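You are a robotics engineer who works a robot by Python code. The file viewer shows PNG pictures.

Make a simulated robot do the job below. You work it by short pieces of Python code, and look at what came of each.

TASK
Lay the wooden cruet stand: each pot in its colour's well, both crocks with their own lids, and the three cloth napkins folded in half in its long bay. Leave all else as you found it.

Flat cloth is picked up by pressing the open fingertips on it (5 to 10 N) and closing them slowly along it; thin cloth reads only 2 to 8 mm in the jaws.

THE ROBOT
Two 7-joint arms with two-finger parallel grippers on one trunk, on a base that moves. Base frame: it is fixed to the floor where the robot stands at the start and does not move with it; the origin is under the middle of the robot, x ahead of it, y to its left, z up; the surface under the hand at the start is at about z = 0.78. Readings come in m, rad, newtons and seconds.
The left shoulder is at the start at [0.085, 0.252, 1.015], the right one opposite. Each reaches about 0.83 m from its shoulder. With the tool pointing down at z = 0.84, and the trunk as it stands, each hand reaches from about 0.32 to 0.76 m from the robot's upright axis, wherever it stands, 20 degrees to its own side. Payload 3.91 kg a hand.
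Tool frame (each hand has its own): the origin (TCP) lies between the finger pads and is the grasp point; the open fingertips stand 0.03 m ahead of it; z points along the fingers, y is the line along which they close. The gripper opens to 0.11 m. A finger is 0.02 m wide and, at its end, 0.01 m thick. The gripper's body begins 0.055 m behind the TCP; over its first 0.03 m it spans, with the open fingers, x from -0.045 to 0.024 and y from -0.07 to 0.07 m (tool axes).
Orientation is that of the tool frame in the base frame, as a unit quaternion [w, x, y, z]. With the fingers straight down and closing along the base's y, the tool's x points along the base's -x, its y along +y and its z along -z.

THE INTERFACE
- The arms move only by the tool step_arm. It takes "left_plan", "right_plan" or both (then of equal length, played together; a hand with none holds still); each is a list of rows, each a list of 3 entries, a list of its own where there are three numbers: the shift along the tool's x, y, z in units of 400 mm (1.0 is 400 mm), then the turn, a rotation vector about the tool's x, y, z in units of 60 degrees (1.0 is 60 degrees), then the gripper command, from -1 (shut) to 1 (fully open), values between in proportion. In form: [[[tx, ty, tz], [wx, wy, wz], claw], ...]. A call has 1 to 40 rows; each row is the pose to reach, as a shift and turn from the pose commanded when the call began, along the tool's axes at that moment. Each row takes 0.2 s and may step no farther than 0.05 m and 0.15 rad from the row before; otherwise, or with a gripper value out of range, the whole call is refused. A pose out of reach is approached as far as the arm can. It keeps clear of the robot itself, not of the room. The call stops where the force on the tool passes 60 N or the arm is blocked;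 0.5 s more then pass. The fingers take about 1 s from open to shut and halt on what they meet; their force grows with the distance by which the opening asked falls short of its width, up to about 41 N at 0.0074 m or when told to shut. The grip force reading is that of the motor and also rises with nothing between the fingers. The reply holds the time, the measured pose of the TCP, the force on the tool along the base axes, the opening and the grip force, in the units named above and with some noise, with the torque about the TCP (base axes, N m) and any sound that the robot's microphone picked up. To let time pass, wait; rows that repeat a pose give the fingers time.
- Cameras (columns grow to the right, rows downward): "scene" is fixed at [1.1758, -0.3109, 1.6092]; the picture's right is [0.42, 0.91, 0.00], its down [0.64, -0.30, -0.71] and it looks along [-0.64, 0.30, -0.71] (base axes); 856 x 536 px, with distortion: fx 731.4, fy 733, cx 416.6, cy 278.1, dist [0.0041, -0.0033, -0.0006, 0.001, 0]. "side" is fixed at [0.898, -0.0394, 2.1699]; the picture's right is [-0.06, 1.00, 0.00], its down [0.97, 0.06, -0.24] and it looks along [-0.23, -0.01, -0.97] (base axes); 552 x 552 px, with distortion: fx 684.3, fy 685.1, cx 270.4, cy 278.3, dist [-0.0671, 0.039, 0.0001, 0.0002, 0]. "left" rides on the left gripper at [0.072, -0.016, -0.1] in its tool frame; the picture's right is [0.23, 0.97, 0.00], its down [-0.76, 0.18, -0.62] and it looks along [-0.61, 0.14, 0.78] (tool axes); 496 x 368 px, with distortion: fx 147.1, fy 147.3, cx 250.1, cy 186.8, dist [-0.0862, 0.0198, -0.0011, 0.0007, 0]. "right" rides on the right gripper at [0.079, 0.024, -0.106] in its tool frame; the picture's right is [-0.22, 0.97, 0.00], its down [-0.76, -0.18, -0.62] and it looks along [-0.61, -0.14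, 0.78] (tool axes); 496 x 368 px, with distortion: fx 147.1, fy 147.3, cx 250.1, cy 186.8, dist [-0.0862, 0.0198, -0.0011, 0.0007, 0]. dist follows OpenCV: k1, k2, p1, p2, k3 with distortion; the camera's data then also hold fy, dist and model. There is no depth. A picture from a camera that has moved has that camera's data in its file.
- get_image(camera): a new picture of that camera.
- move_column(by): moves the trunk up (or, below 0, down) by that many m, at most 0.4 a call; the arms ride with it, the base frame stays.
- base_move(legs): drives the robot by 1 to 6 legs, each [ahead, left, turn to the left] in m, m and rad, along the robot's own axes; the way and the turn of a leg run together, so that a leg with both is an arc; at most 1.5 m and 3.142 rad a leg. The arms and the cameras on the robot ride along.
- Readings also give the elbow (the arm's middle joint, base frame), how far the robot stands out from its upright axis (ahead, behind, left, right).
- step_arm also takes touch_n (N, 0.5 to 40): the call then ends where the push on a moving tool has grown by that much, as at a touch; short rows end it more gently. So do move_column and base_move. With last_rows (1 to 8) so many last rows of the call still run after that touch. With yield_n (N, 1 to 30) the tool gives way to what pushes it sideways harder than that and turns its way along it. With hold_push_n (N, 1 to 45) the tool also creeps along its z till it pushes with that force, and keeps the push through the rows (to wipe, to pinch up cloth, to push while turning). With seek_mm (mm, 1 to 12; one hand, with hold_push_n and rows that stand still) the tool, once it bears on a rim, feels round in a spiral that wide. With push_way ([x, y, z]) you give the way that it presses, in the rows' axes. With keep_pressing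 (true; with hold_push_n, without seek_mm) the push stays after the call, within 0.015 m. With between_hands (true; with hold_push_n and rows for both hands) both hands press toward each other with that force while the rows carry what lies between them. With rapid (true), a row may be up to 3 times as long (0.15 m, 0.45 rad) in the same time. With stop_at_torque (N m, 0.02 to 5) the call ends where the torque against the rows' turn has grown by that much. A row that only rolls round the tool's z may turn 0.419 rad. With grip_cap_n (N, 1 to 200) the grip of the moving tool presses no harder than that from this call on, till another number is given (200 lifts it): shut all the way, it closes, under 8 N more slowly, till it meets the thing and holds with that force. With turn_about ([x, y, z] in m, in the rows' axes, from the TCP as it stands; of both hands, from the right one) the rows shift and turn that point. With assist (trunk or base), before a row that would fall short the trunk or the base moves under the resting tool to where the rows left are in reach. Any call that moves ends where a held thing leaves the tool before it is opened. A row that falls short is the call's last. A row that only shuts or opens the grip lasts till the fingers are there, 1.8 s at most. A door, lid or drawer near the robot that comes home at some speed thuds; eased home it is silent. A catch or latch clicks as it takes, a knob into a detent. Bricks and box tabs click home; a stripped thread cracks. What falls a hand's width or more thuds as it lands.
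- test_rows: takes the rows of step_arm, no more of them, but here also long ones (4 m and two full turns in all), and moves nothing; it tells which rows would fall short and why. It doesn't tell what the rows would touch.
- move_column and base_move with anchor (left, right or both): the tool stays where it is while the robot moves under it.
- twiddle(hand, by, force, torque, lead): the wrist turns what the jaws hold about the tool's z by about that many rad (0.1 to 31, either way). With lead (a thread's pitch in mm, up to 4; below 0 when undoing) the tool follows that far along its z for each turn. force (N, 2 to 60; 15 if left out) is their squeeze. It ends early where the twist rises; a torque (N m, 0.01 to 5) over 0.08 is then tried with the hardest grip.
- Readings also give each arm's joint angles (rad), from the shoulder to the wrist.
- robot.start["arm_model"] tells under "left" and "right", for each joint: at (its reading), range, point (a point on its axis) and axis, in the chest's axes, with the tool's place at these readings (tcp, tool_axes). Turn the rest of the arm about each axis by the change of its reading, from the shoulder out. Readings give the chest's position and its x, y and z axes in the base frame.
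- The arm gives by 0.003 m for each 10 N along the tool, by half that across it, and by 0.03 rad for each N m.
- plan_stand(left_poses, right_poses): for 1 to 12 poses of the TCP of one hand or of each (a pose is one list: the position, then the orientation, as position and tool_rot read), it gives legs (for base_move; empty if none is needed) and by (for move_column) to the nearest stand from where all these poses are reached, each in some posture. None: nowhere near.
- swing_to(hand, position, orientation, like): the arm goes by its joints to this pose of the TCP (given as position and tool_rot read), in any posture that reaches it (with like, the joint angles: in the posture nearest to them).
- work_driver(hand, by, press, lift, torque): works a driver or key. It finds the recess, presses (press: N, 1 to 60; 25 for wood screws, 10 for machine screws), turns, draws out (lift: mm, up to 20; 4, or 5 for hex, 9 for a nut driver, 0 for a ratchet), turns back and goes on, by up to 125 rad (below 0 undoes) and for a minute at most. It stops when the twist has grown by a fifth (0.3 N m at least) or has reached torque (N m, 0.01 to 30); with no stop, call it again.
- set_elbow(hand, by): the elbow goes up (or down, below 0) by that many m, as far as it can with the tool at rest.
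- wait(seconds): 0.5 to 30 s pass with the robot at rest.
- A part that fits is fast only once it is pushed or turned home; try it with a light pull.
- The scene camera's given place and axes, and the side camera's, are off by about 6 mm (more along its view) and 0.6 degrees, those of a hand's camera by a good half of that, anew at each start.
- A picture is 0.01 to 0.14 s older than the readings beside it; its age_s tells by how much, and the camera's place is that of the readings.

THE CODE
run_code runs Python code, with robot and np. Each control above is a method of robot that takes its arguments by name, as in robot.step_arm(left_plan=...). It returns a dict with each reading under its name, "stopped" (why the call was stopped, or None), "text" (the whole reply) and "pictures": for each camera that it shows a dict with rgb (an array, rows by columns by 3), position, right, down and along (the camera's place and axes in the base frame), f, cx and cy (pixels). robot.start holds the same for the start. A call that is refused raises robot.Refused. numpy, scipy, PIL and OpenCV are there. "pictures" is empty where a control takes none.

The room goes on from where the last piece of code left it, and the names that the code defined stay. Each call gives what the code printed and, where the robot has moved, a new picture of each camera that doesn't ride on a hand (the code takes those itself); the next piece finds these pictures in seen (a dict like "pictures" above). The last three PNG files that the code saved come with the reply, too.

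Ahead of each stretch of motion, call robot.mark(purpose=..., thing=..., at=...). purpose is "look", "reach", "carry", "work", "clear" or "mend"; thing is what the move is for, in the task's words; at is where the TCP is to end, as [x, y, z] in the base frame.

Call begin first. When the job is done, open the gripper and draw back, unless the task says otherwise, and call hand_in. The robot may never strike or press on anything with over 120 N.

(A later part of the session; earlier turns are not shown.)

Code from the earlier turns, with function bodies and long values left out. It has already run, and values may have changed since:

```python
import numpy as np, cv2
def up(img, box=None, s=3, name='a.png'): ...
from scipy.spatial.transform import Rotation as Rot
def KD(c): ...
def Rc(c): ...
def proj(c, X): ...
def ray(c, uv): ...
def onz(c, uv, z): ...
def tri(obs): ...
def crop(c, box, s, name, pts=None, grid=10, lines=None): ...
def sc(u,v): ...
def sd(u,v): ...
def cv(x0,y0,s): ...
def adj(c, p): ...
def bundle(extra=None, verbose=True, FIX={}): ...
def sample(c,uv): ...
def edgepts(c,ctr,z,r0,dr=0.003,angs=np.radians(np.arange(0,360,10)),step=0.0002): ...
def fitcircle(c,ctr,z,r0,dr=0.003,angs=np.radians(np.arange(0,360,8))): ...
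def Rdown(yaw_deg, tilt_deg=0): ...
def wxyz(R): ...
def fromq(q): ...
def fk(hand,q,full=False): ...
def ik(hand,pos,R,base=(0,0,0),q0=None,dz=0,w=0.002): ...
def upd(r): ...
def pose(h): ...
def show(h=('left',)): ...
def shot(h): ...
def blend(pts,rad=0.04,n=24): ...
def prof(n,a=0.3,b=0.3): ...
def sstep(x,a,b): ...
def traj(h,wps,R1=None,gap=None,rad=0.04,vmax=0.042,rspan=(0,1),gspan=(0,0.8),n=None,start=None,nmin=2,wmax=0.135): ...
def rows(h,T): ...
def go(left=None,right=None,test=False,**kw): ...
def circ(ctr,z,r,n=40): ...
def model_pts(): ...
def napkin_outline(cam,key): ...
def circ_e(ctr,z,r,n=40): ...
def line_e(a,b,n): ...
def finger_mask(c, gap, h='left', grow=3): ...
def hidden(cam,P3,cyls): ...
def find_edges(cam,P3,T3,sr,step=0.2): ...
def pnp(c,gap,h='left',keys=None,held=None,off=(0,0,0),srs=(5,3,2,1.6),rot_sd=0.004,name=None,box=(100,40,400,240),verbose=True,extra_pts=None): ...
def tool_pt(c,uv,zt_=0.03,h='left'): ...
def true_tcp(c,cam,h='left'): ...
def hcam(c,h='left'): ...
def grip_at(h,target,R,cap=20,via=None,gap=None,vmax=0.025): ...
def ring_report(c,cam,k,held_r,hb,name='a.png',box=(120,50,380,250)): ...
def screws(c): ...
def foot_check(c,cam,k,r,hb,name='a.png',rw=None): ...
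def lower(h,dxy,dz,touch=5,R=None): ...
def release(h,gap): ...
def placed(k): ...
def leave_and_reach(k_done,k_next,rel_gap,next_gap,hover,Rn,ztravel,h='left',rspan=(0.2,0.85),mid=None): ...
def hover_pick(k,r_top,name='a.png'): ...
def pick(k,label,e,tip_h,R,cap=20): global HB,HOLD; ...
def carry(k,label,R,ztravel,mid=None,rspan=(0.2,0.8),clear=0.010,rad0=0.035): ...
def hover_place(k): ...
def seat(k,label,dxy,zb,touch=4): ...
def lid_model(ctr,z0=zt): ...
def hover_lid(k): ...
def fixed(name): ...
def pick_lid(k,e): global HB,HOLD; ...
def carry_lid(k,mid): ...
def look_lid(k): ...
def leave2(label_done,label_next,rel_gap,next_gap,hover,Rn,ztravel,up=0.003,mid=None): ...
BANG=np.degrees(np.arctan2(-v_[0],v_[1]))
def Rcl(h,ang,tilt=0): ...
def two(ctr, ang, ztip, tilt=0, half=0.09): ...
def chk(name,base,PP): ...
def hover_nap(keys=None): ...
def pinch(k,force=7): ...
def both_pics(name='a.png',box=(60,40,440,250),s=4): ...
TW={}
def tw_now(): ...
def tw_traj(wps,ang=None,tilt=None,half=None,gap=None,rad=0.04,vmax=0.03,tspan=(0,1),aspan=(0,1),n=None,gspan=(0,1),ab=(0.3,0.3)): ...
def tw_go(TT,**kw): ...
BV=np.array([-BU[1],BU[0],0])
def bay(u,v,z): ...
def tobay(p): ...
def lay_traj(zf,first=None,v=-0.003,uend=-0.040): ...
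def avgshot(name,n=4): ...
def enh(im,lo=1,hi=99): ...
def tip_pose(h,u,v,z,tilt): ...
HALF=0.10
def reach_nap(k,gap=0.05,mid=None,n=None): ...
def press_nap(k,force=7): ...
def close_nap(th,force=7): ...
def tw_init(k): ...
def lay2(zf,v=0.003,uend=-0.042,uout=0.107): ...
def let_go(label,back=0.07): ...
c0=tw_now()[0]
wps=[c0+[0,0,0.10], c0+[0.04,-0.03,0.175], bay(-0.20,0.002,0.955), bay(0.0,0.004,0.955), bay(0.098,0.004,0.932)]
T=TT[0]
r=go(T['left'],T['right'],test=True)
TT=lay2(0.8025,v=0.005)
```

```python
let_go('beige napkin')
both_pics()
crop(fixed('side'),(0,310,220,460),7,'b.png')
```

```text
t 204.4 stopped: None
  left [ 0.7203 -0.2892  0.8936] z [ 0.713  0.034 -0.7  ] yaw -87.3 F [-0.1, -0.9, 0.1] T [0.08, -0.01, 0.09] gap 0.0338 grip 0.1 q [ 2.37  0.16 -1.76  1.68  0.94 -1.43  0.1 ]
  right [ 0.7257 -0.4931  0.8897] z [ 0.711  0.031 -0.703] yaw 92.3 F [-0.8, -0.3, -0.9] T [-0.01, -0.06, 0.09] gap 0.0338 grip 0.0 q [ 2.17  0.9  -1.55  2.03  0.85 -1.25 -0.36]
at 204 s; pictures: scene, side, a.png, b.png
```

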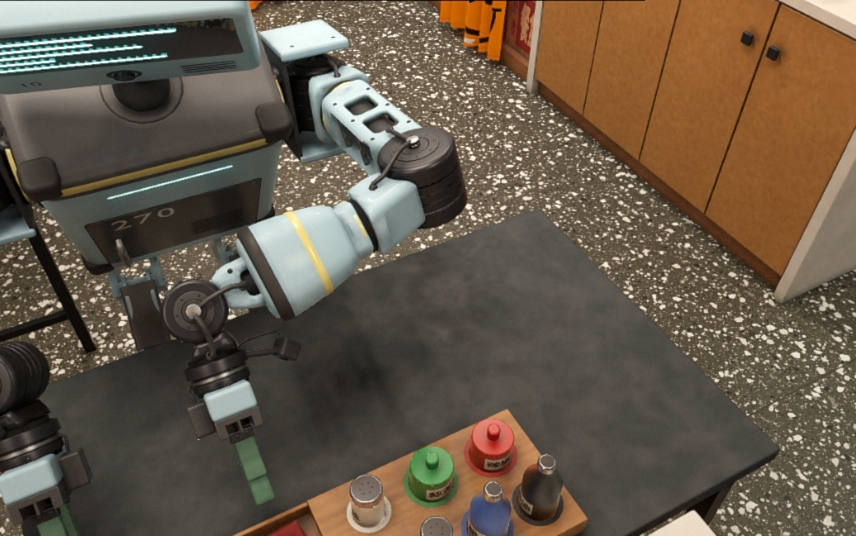

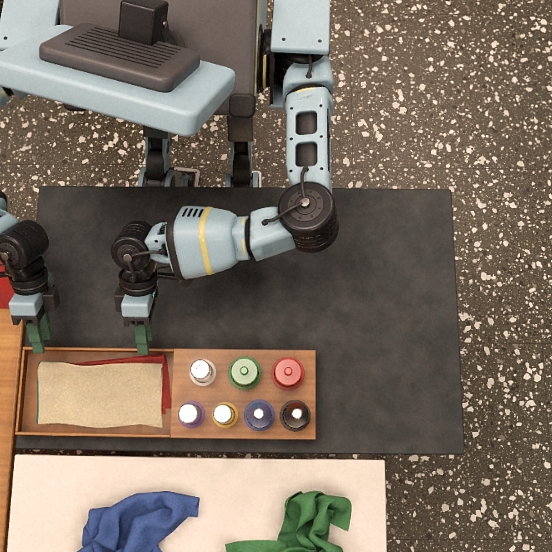

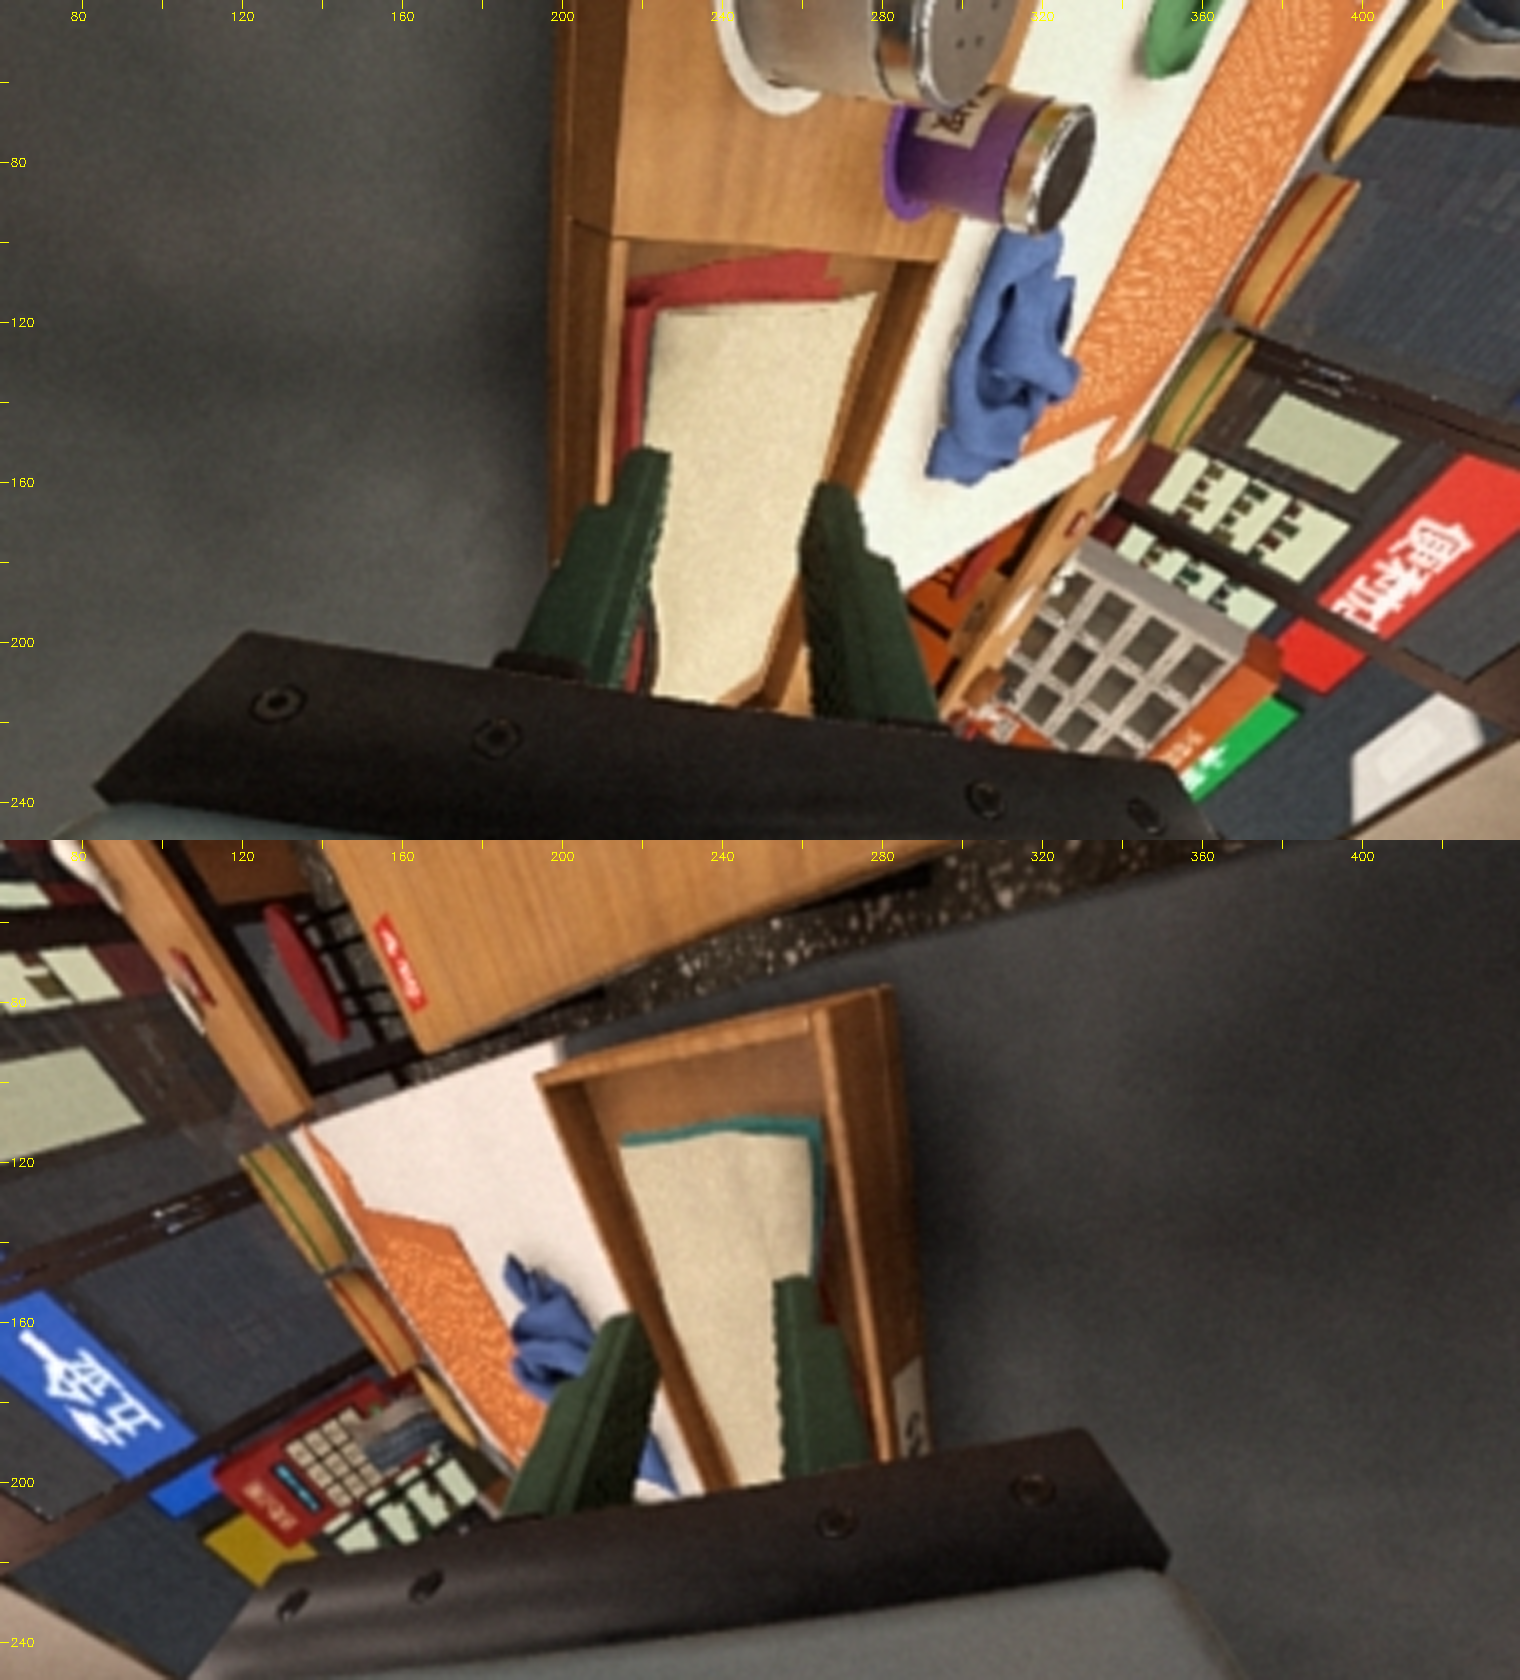

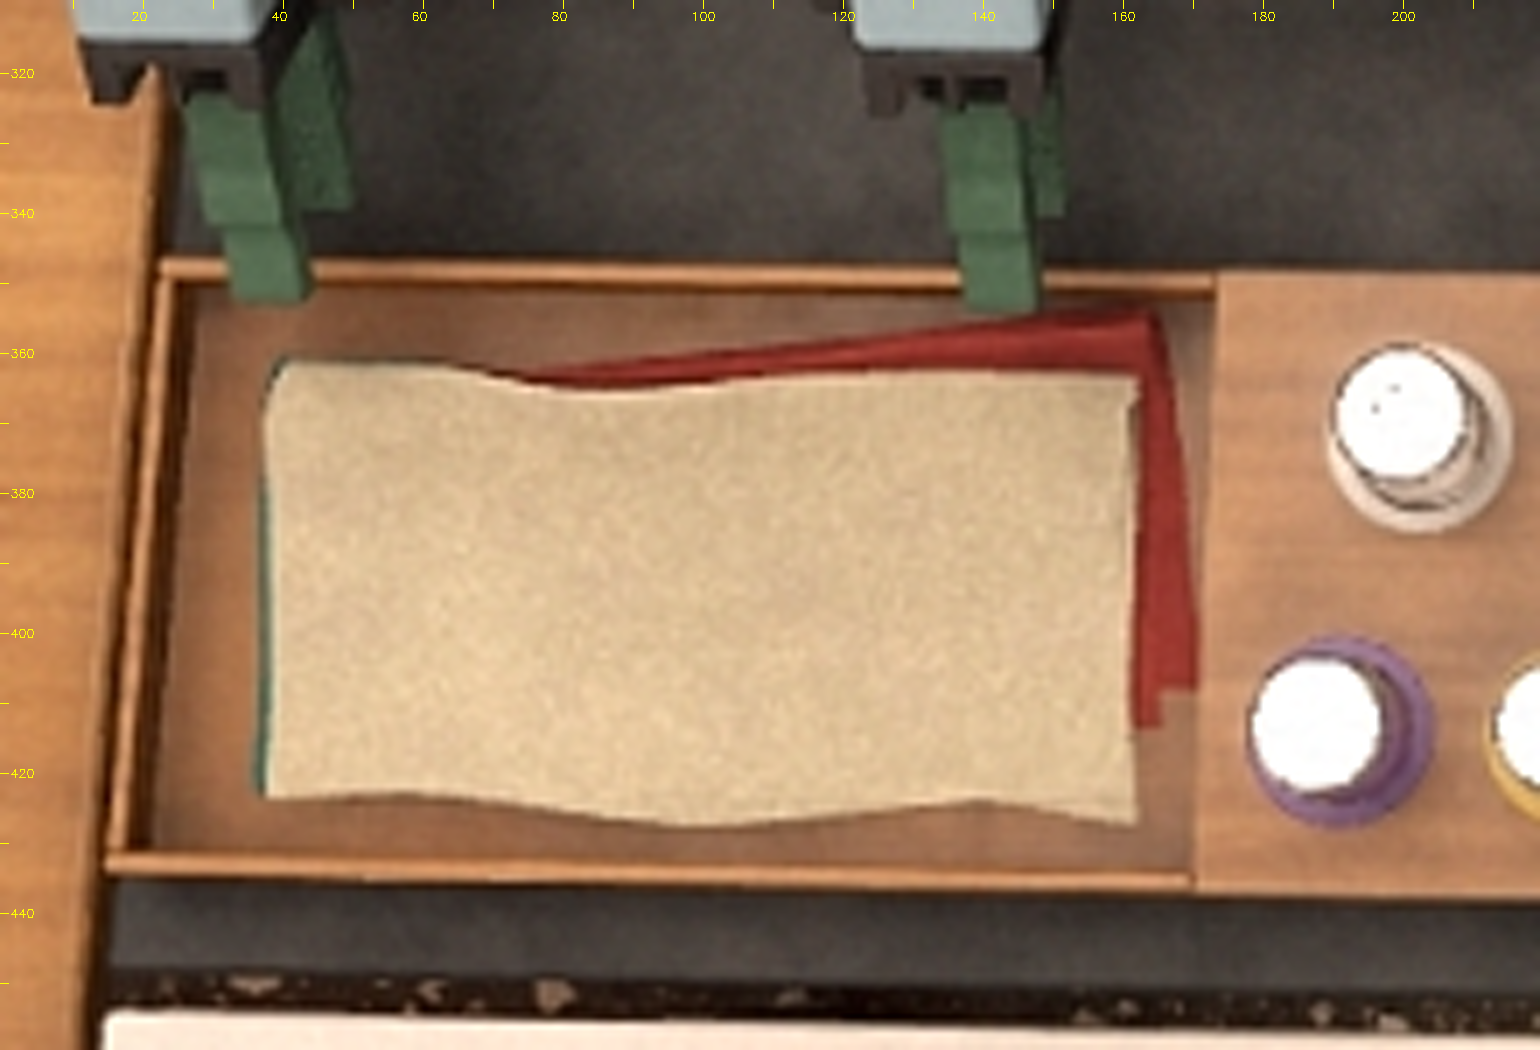

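```python
tgt={'left':np.array([0.60,-0.21,0.99]),'right':np.array([0.60,-0.51,0.99])}
T={}
for h in tgt:
    p,R=pose(h)
    R1=Rot.from_rotvec(BV*np.radians(28))*R
    print(h,R1.apply([0,0,1]))
    T[h]=traj(h,[p+[-0.035,0,0.045],tgt[h]],R1,gap=0.11,rad=0.04,n=10)
r=go(T['left'],T['right'],test=True)
assert 'every row' in r['text'] and T['left'][-1][1].apply([0,0,1])[2]<-0.9
robot.mark(purpose='clear',thing='cruet stand',at=tgt['left'].tolist())
go(T['left'],T['right'])
crop(fixed('side'),(0,320,340,460),5,'b.png')
crop(fixed('scene'),(220,380,620,536),4,'c.png')
```

```text
left [ 0.3011  0.0153 -0.9535]
right [ 0.2978  0.0119 -0.9546]
TEST every row is in reach
t 206.7 stopped: None
  left [ 0.5998 -0.21    0.9901] z [ 0.302  0.016 -0.953] yaw -87.1 F [0.3, -1.1, -0.5] T [0.13, 0.0, 0.04] gap 0.11 grip 0.1 q [ 2.49  0.42 -1.45  1.91  1.62 -1.7  -0.03]
  right [ 0.6003 -0.5111  0.9903] z [ 0.296  0.017 -0.955] yaw 92.3 F [-0.5, 0.0, -0.6] T [-0.09, 0.01, 0.07] gap 0.1097 grip 0.1 q [ 2.44  0.95 -1.38  2.09  1.64 -1.71 -0.47]
at 207 s; pictures: scene, side, b.png, c.png
```

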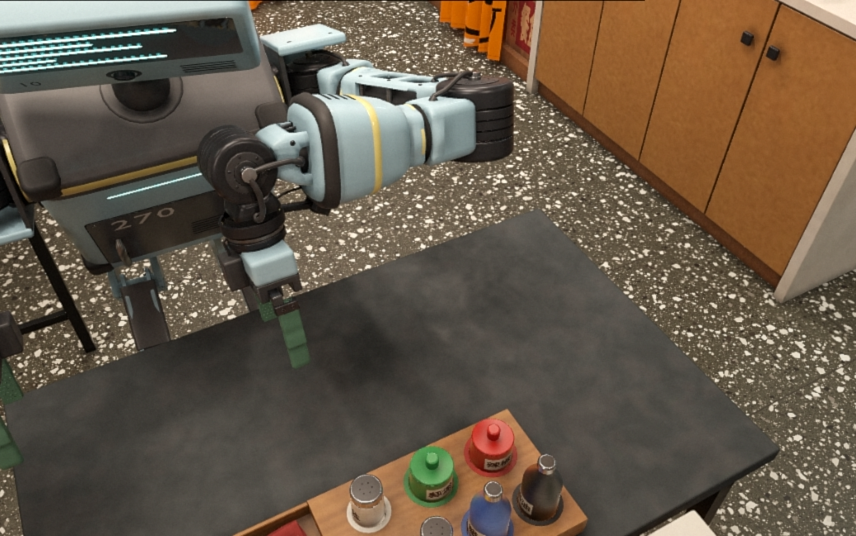

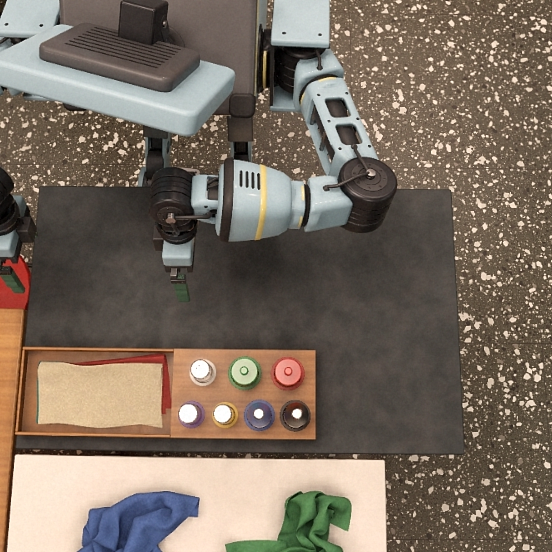

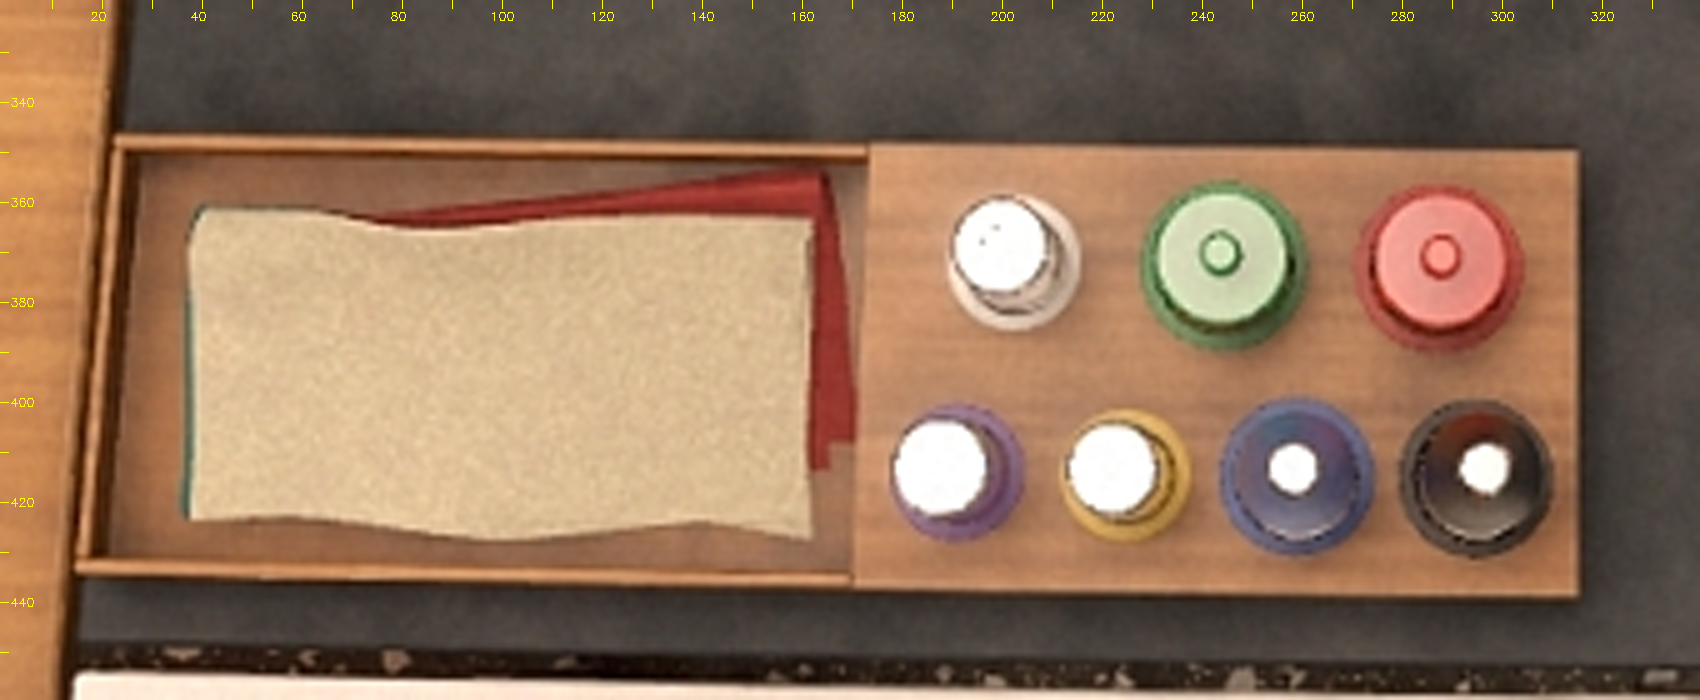

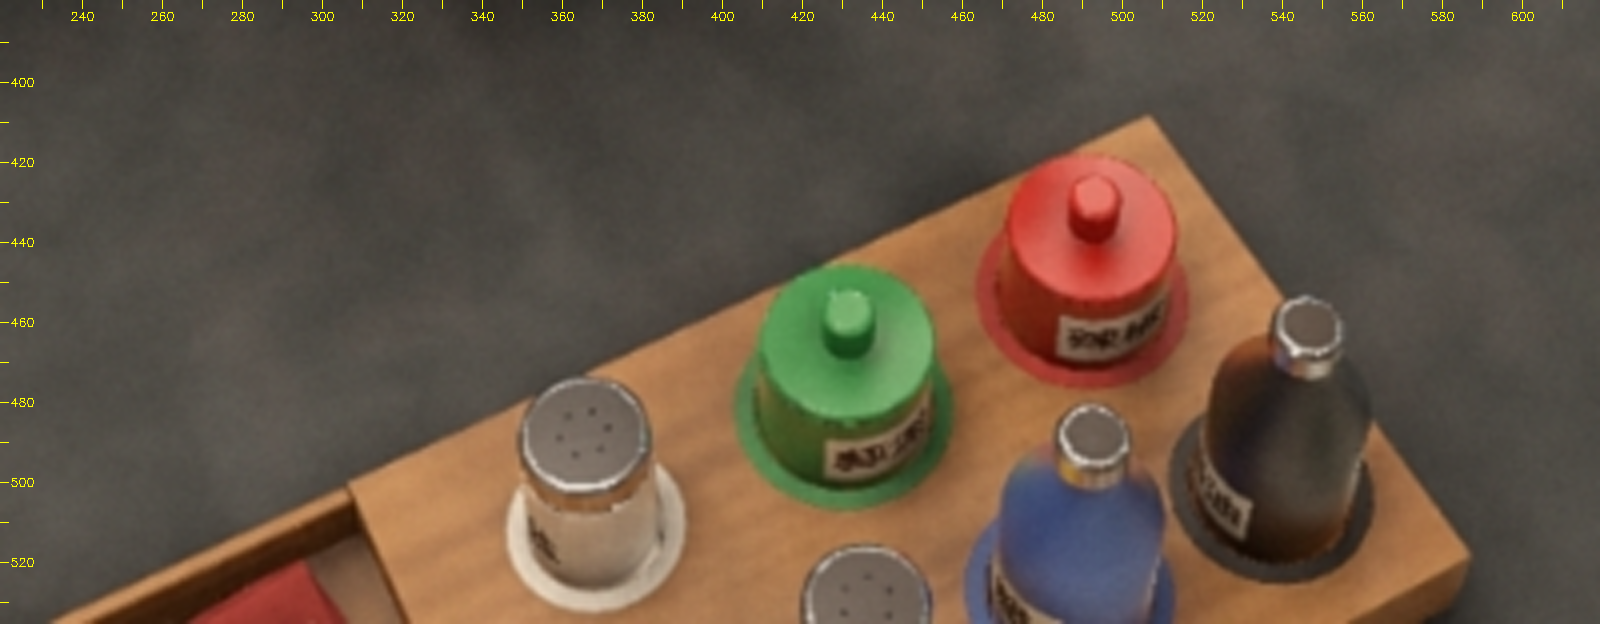

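```python
from PIL import Image
a=np.hstack([robot.start['pictures']['side']['rgb'],robot.get_image(camera='side')['pictures']['side']['rgb']])
Image.fromarray(a.astype(np.uint8)).resize((1656,828),Image.LANCZOS).save('a.png')
b=np.hstack([robot.start['pictures']['scene']['rgb'],robot.get_image(camera='scene')['pictures']['scene']['rgb']])
Image.fromarray(b.astype(np.uint8)).save('b.png')
```

```text
at 207 s; pictures: a.png, b.png
```

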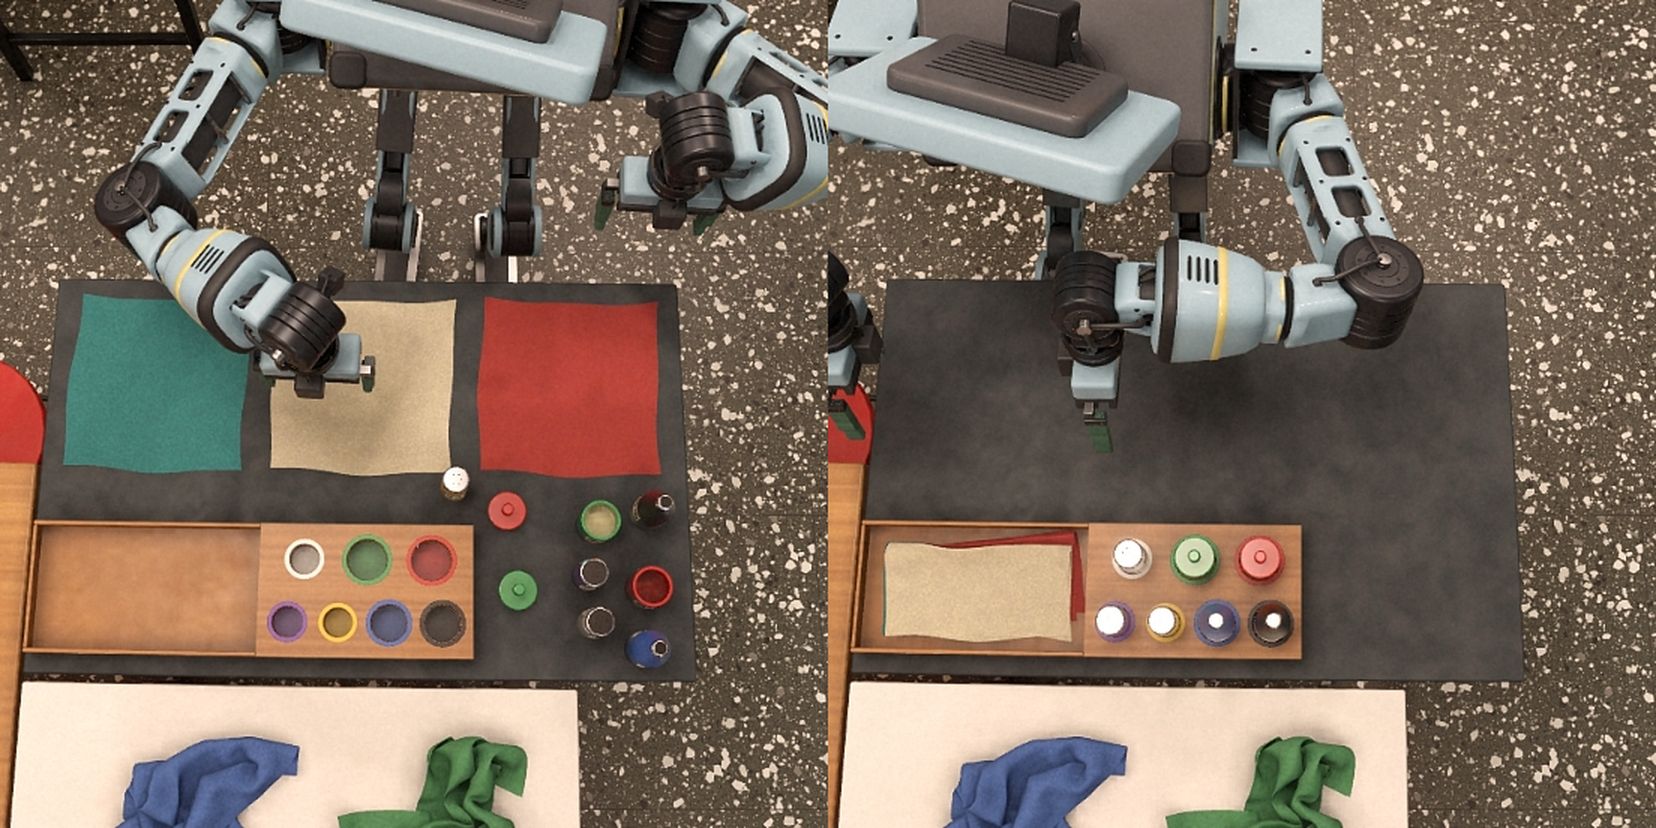

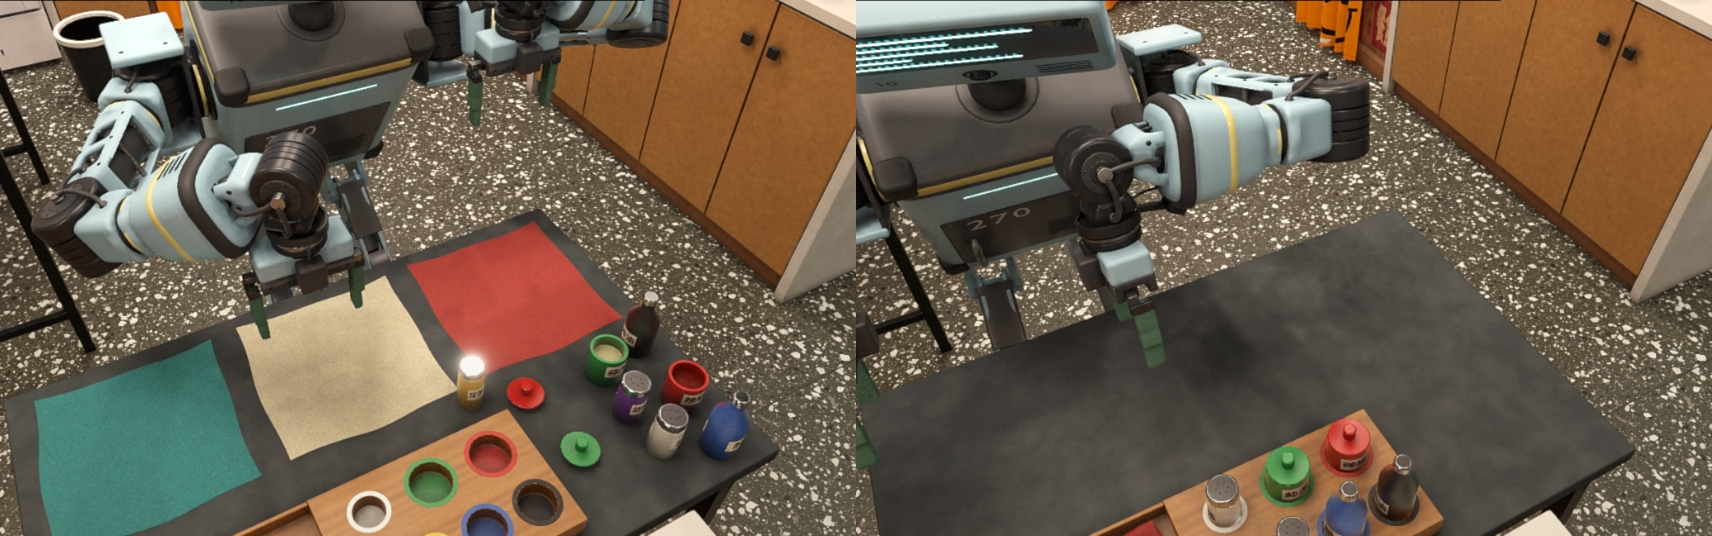

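Request:
hand_in()

```text
Handed in.
```

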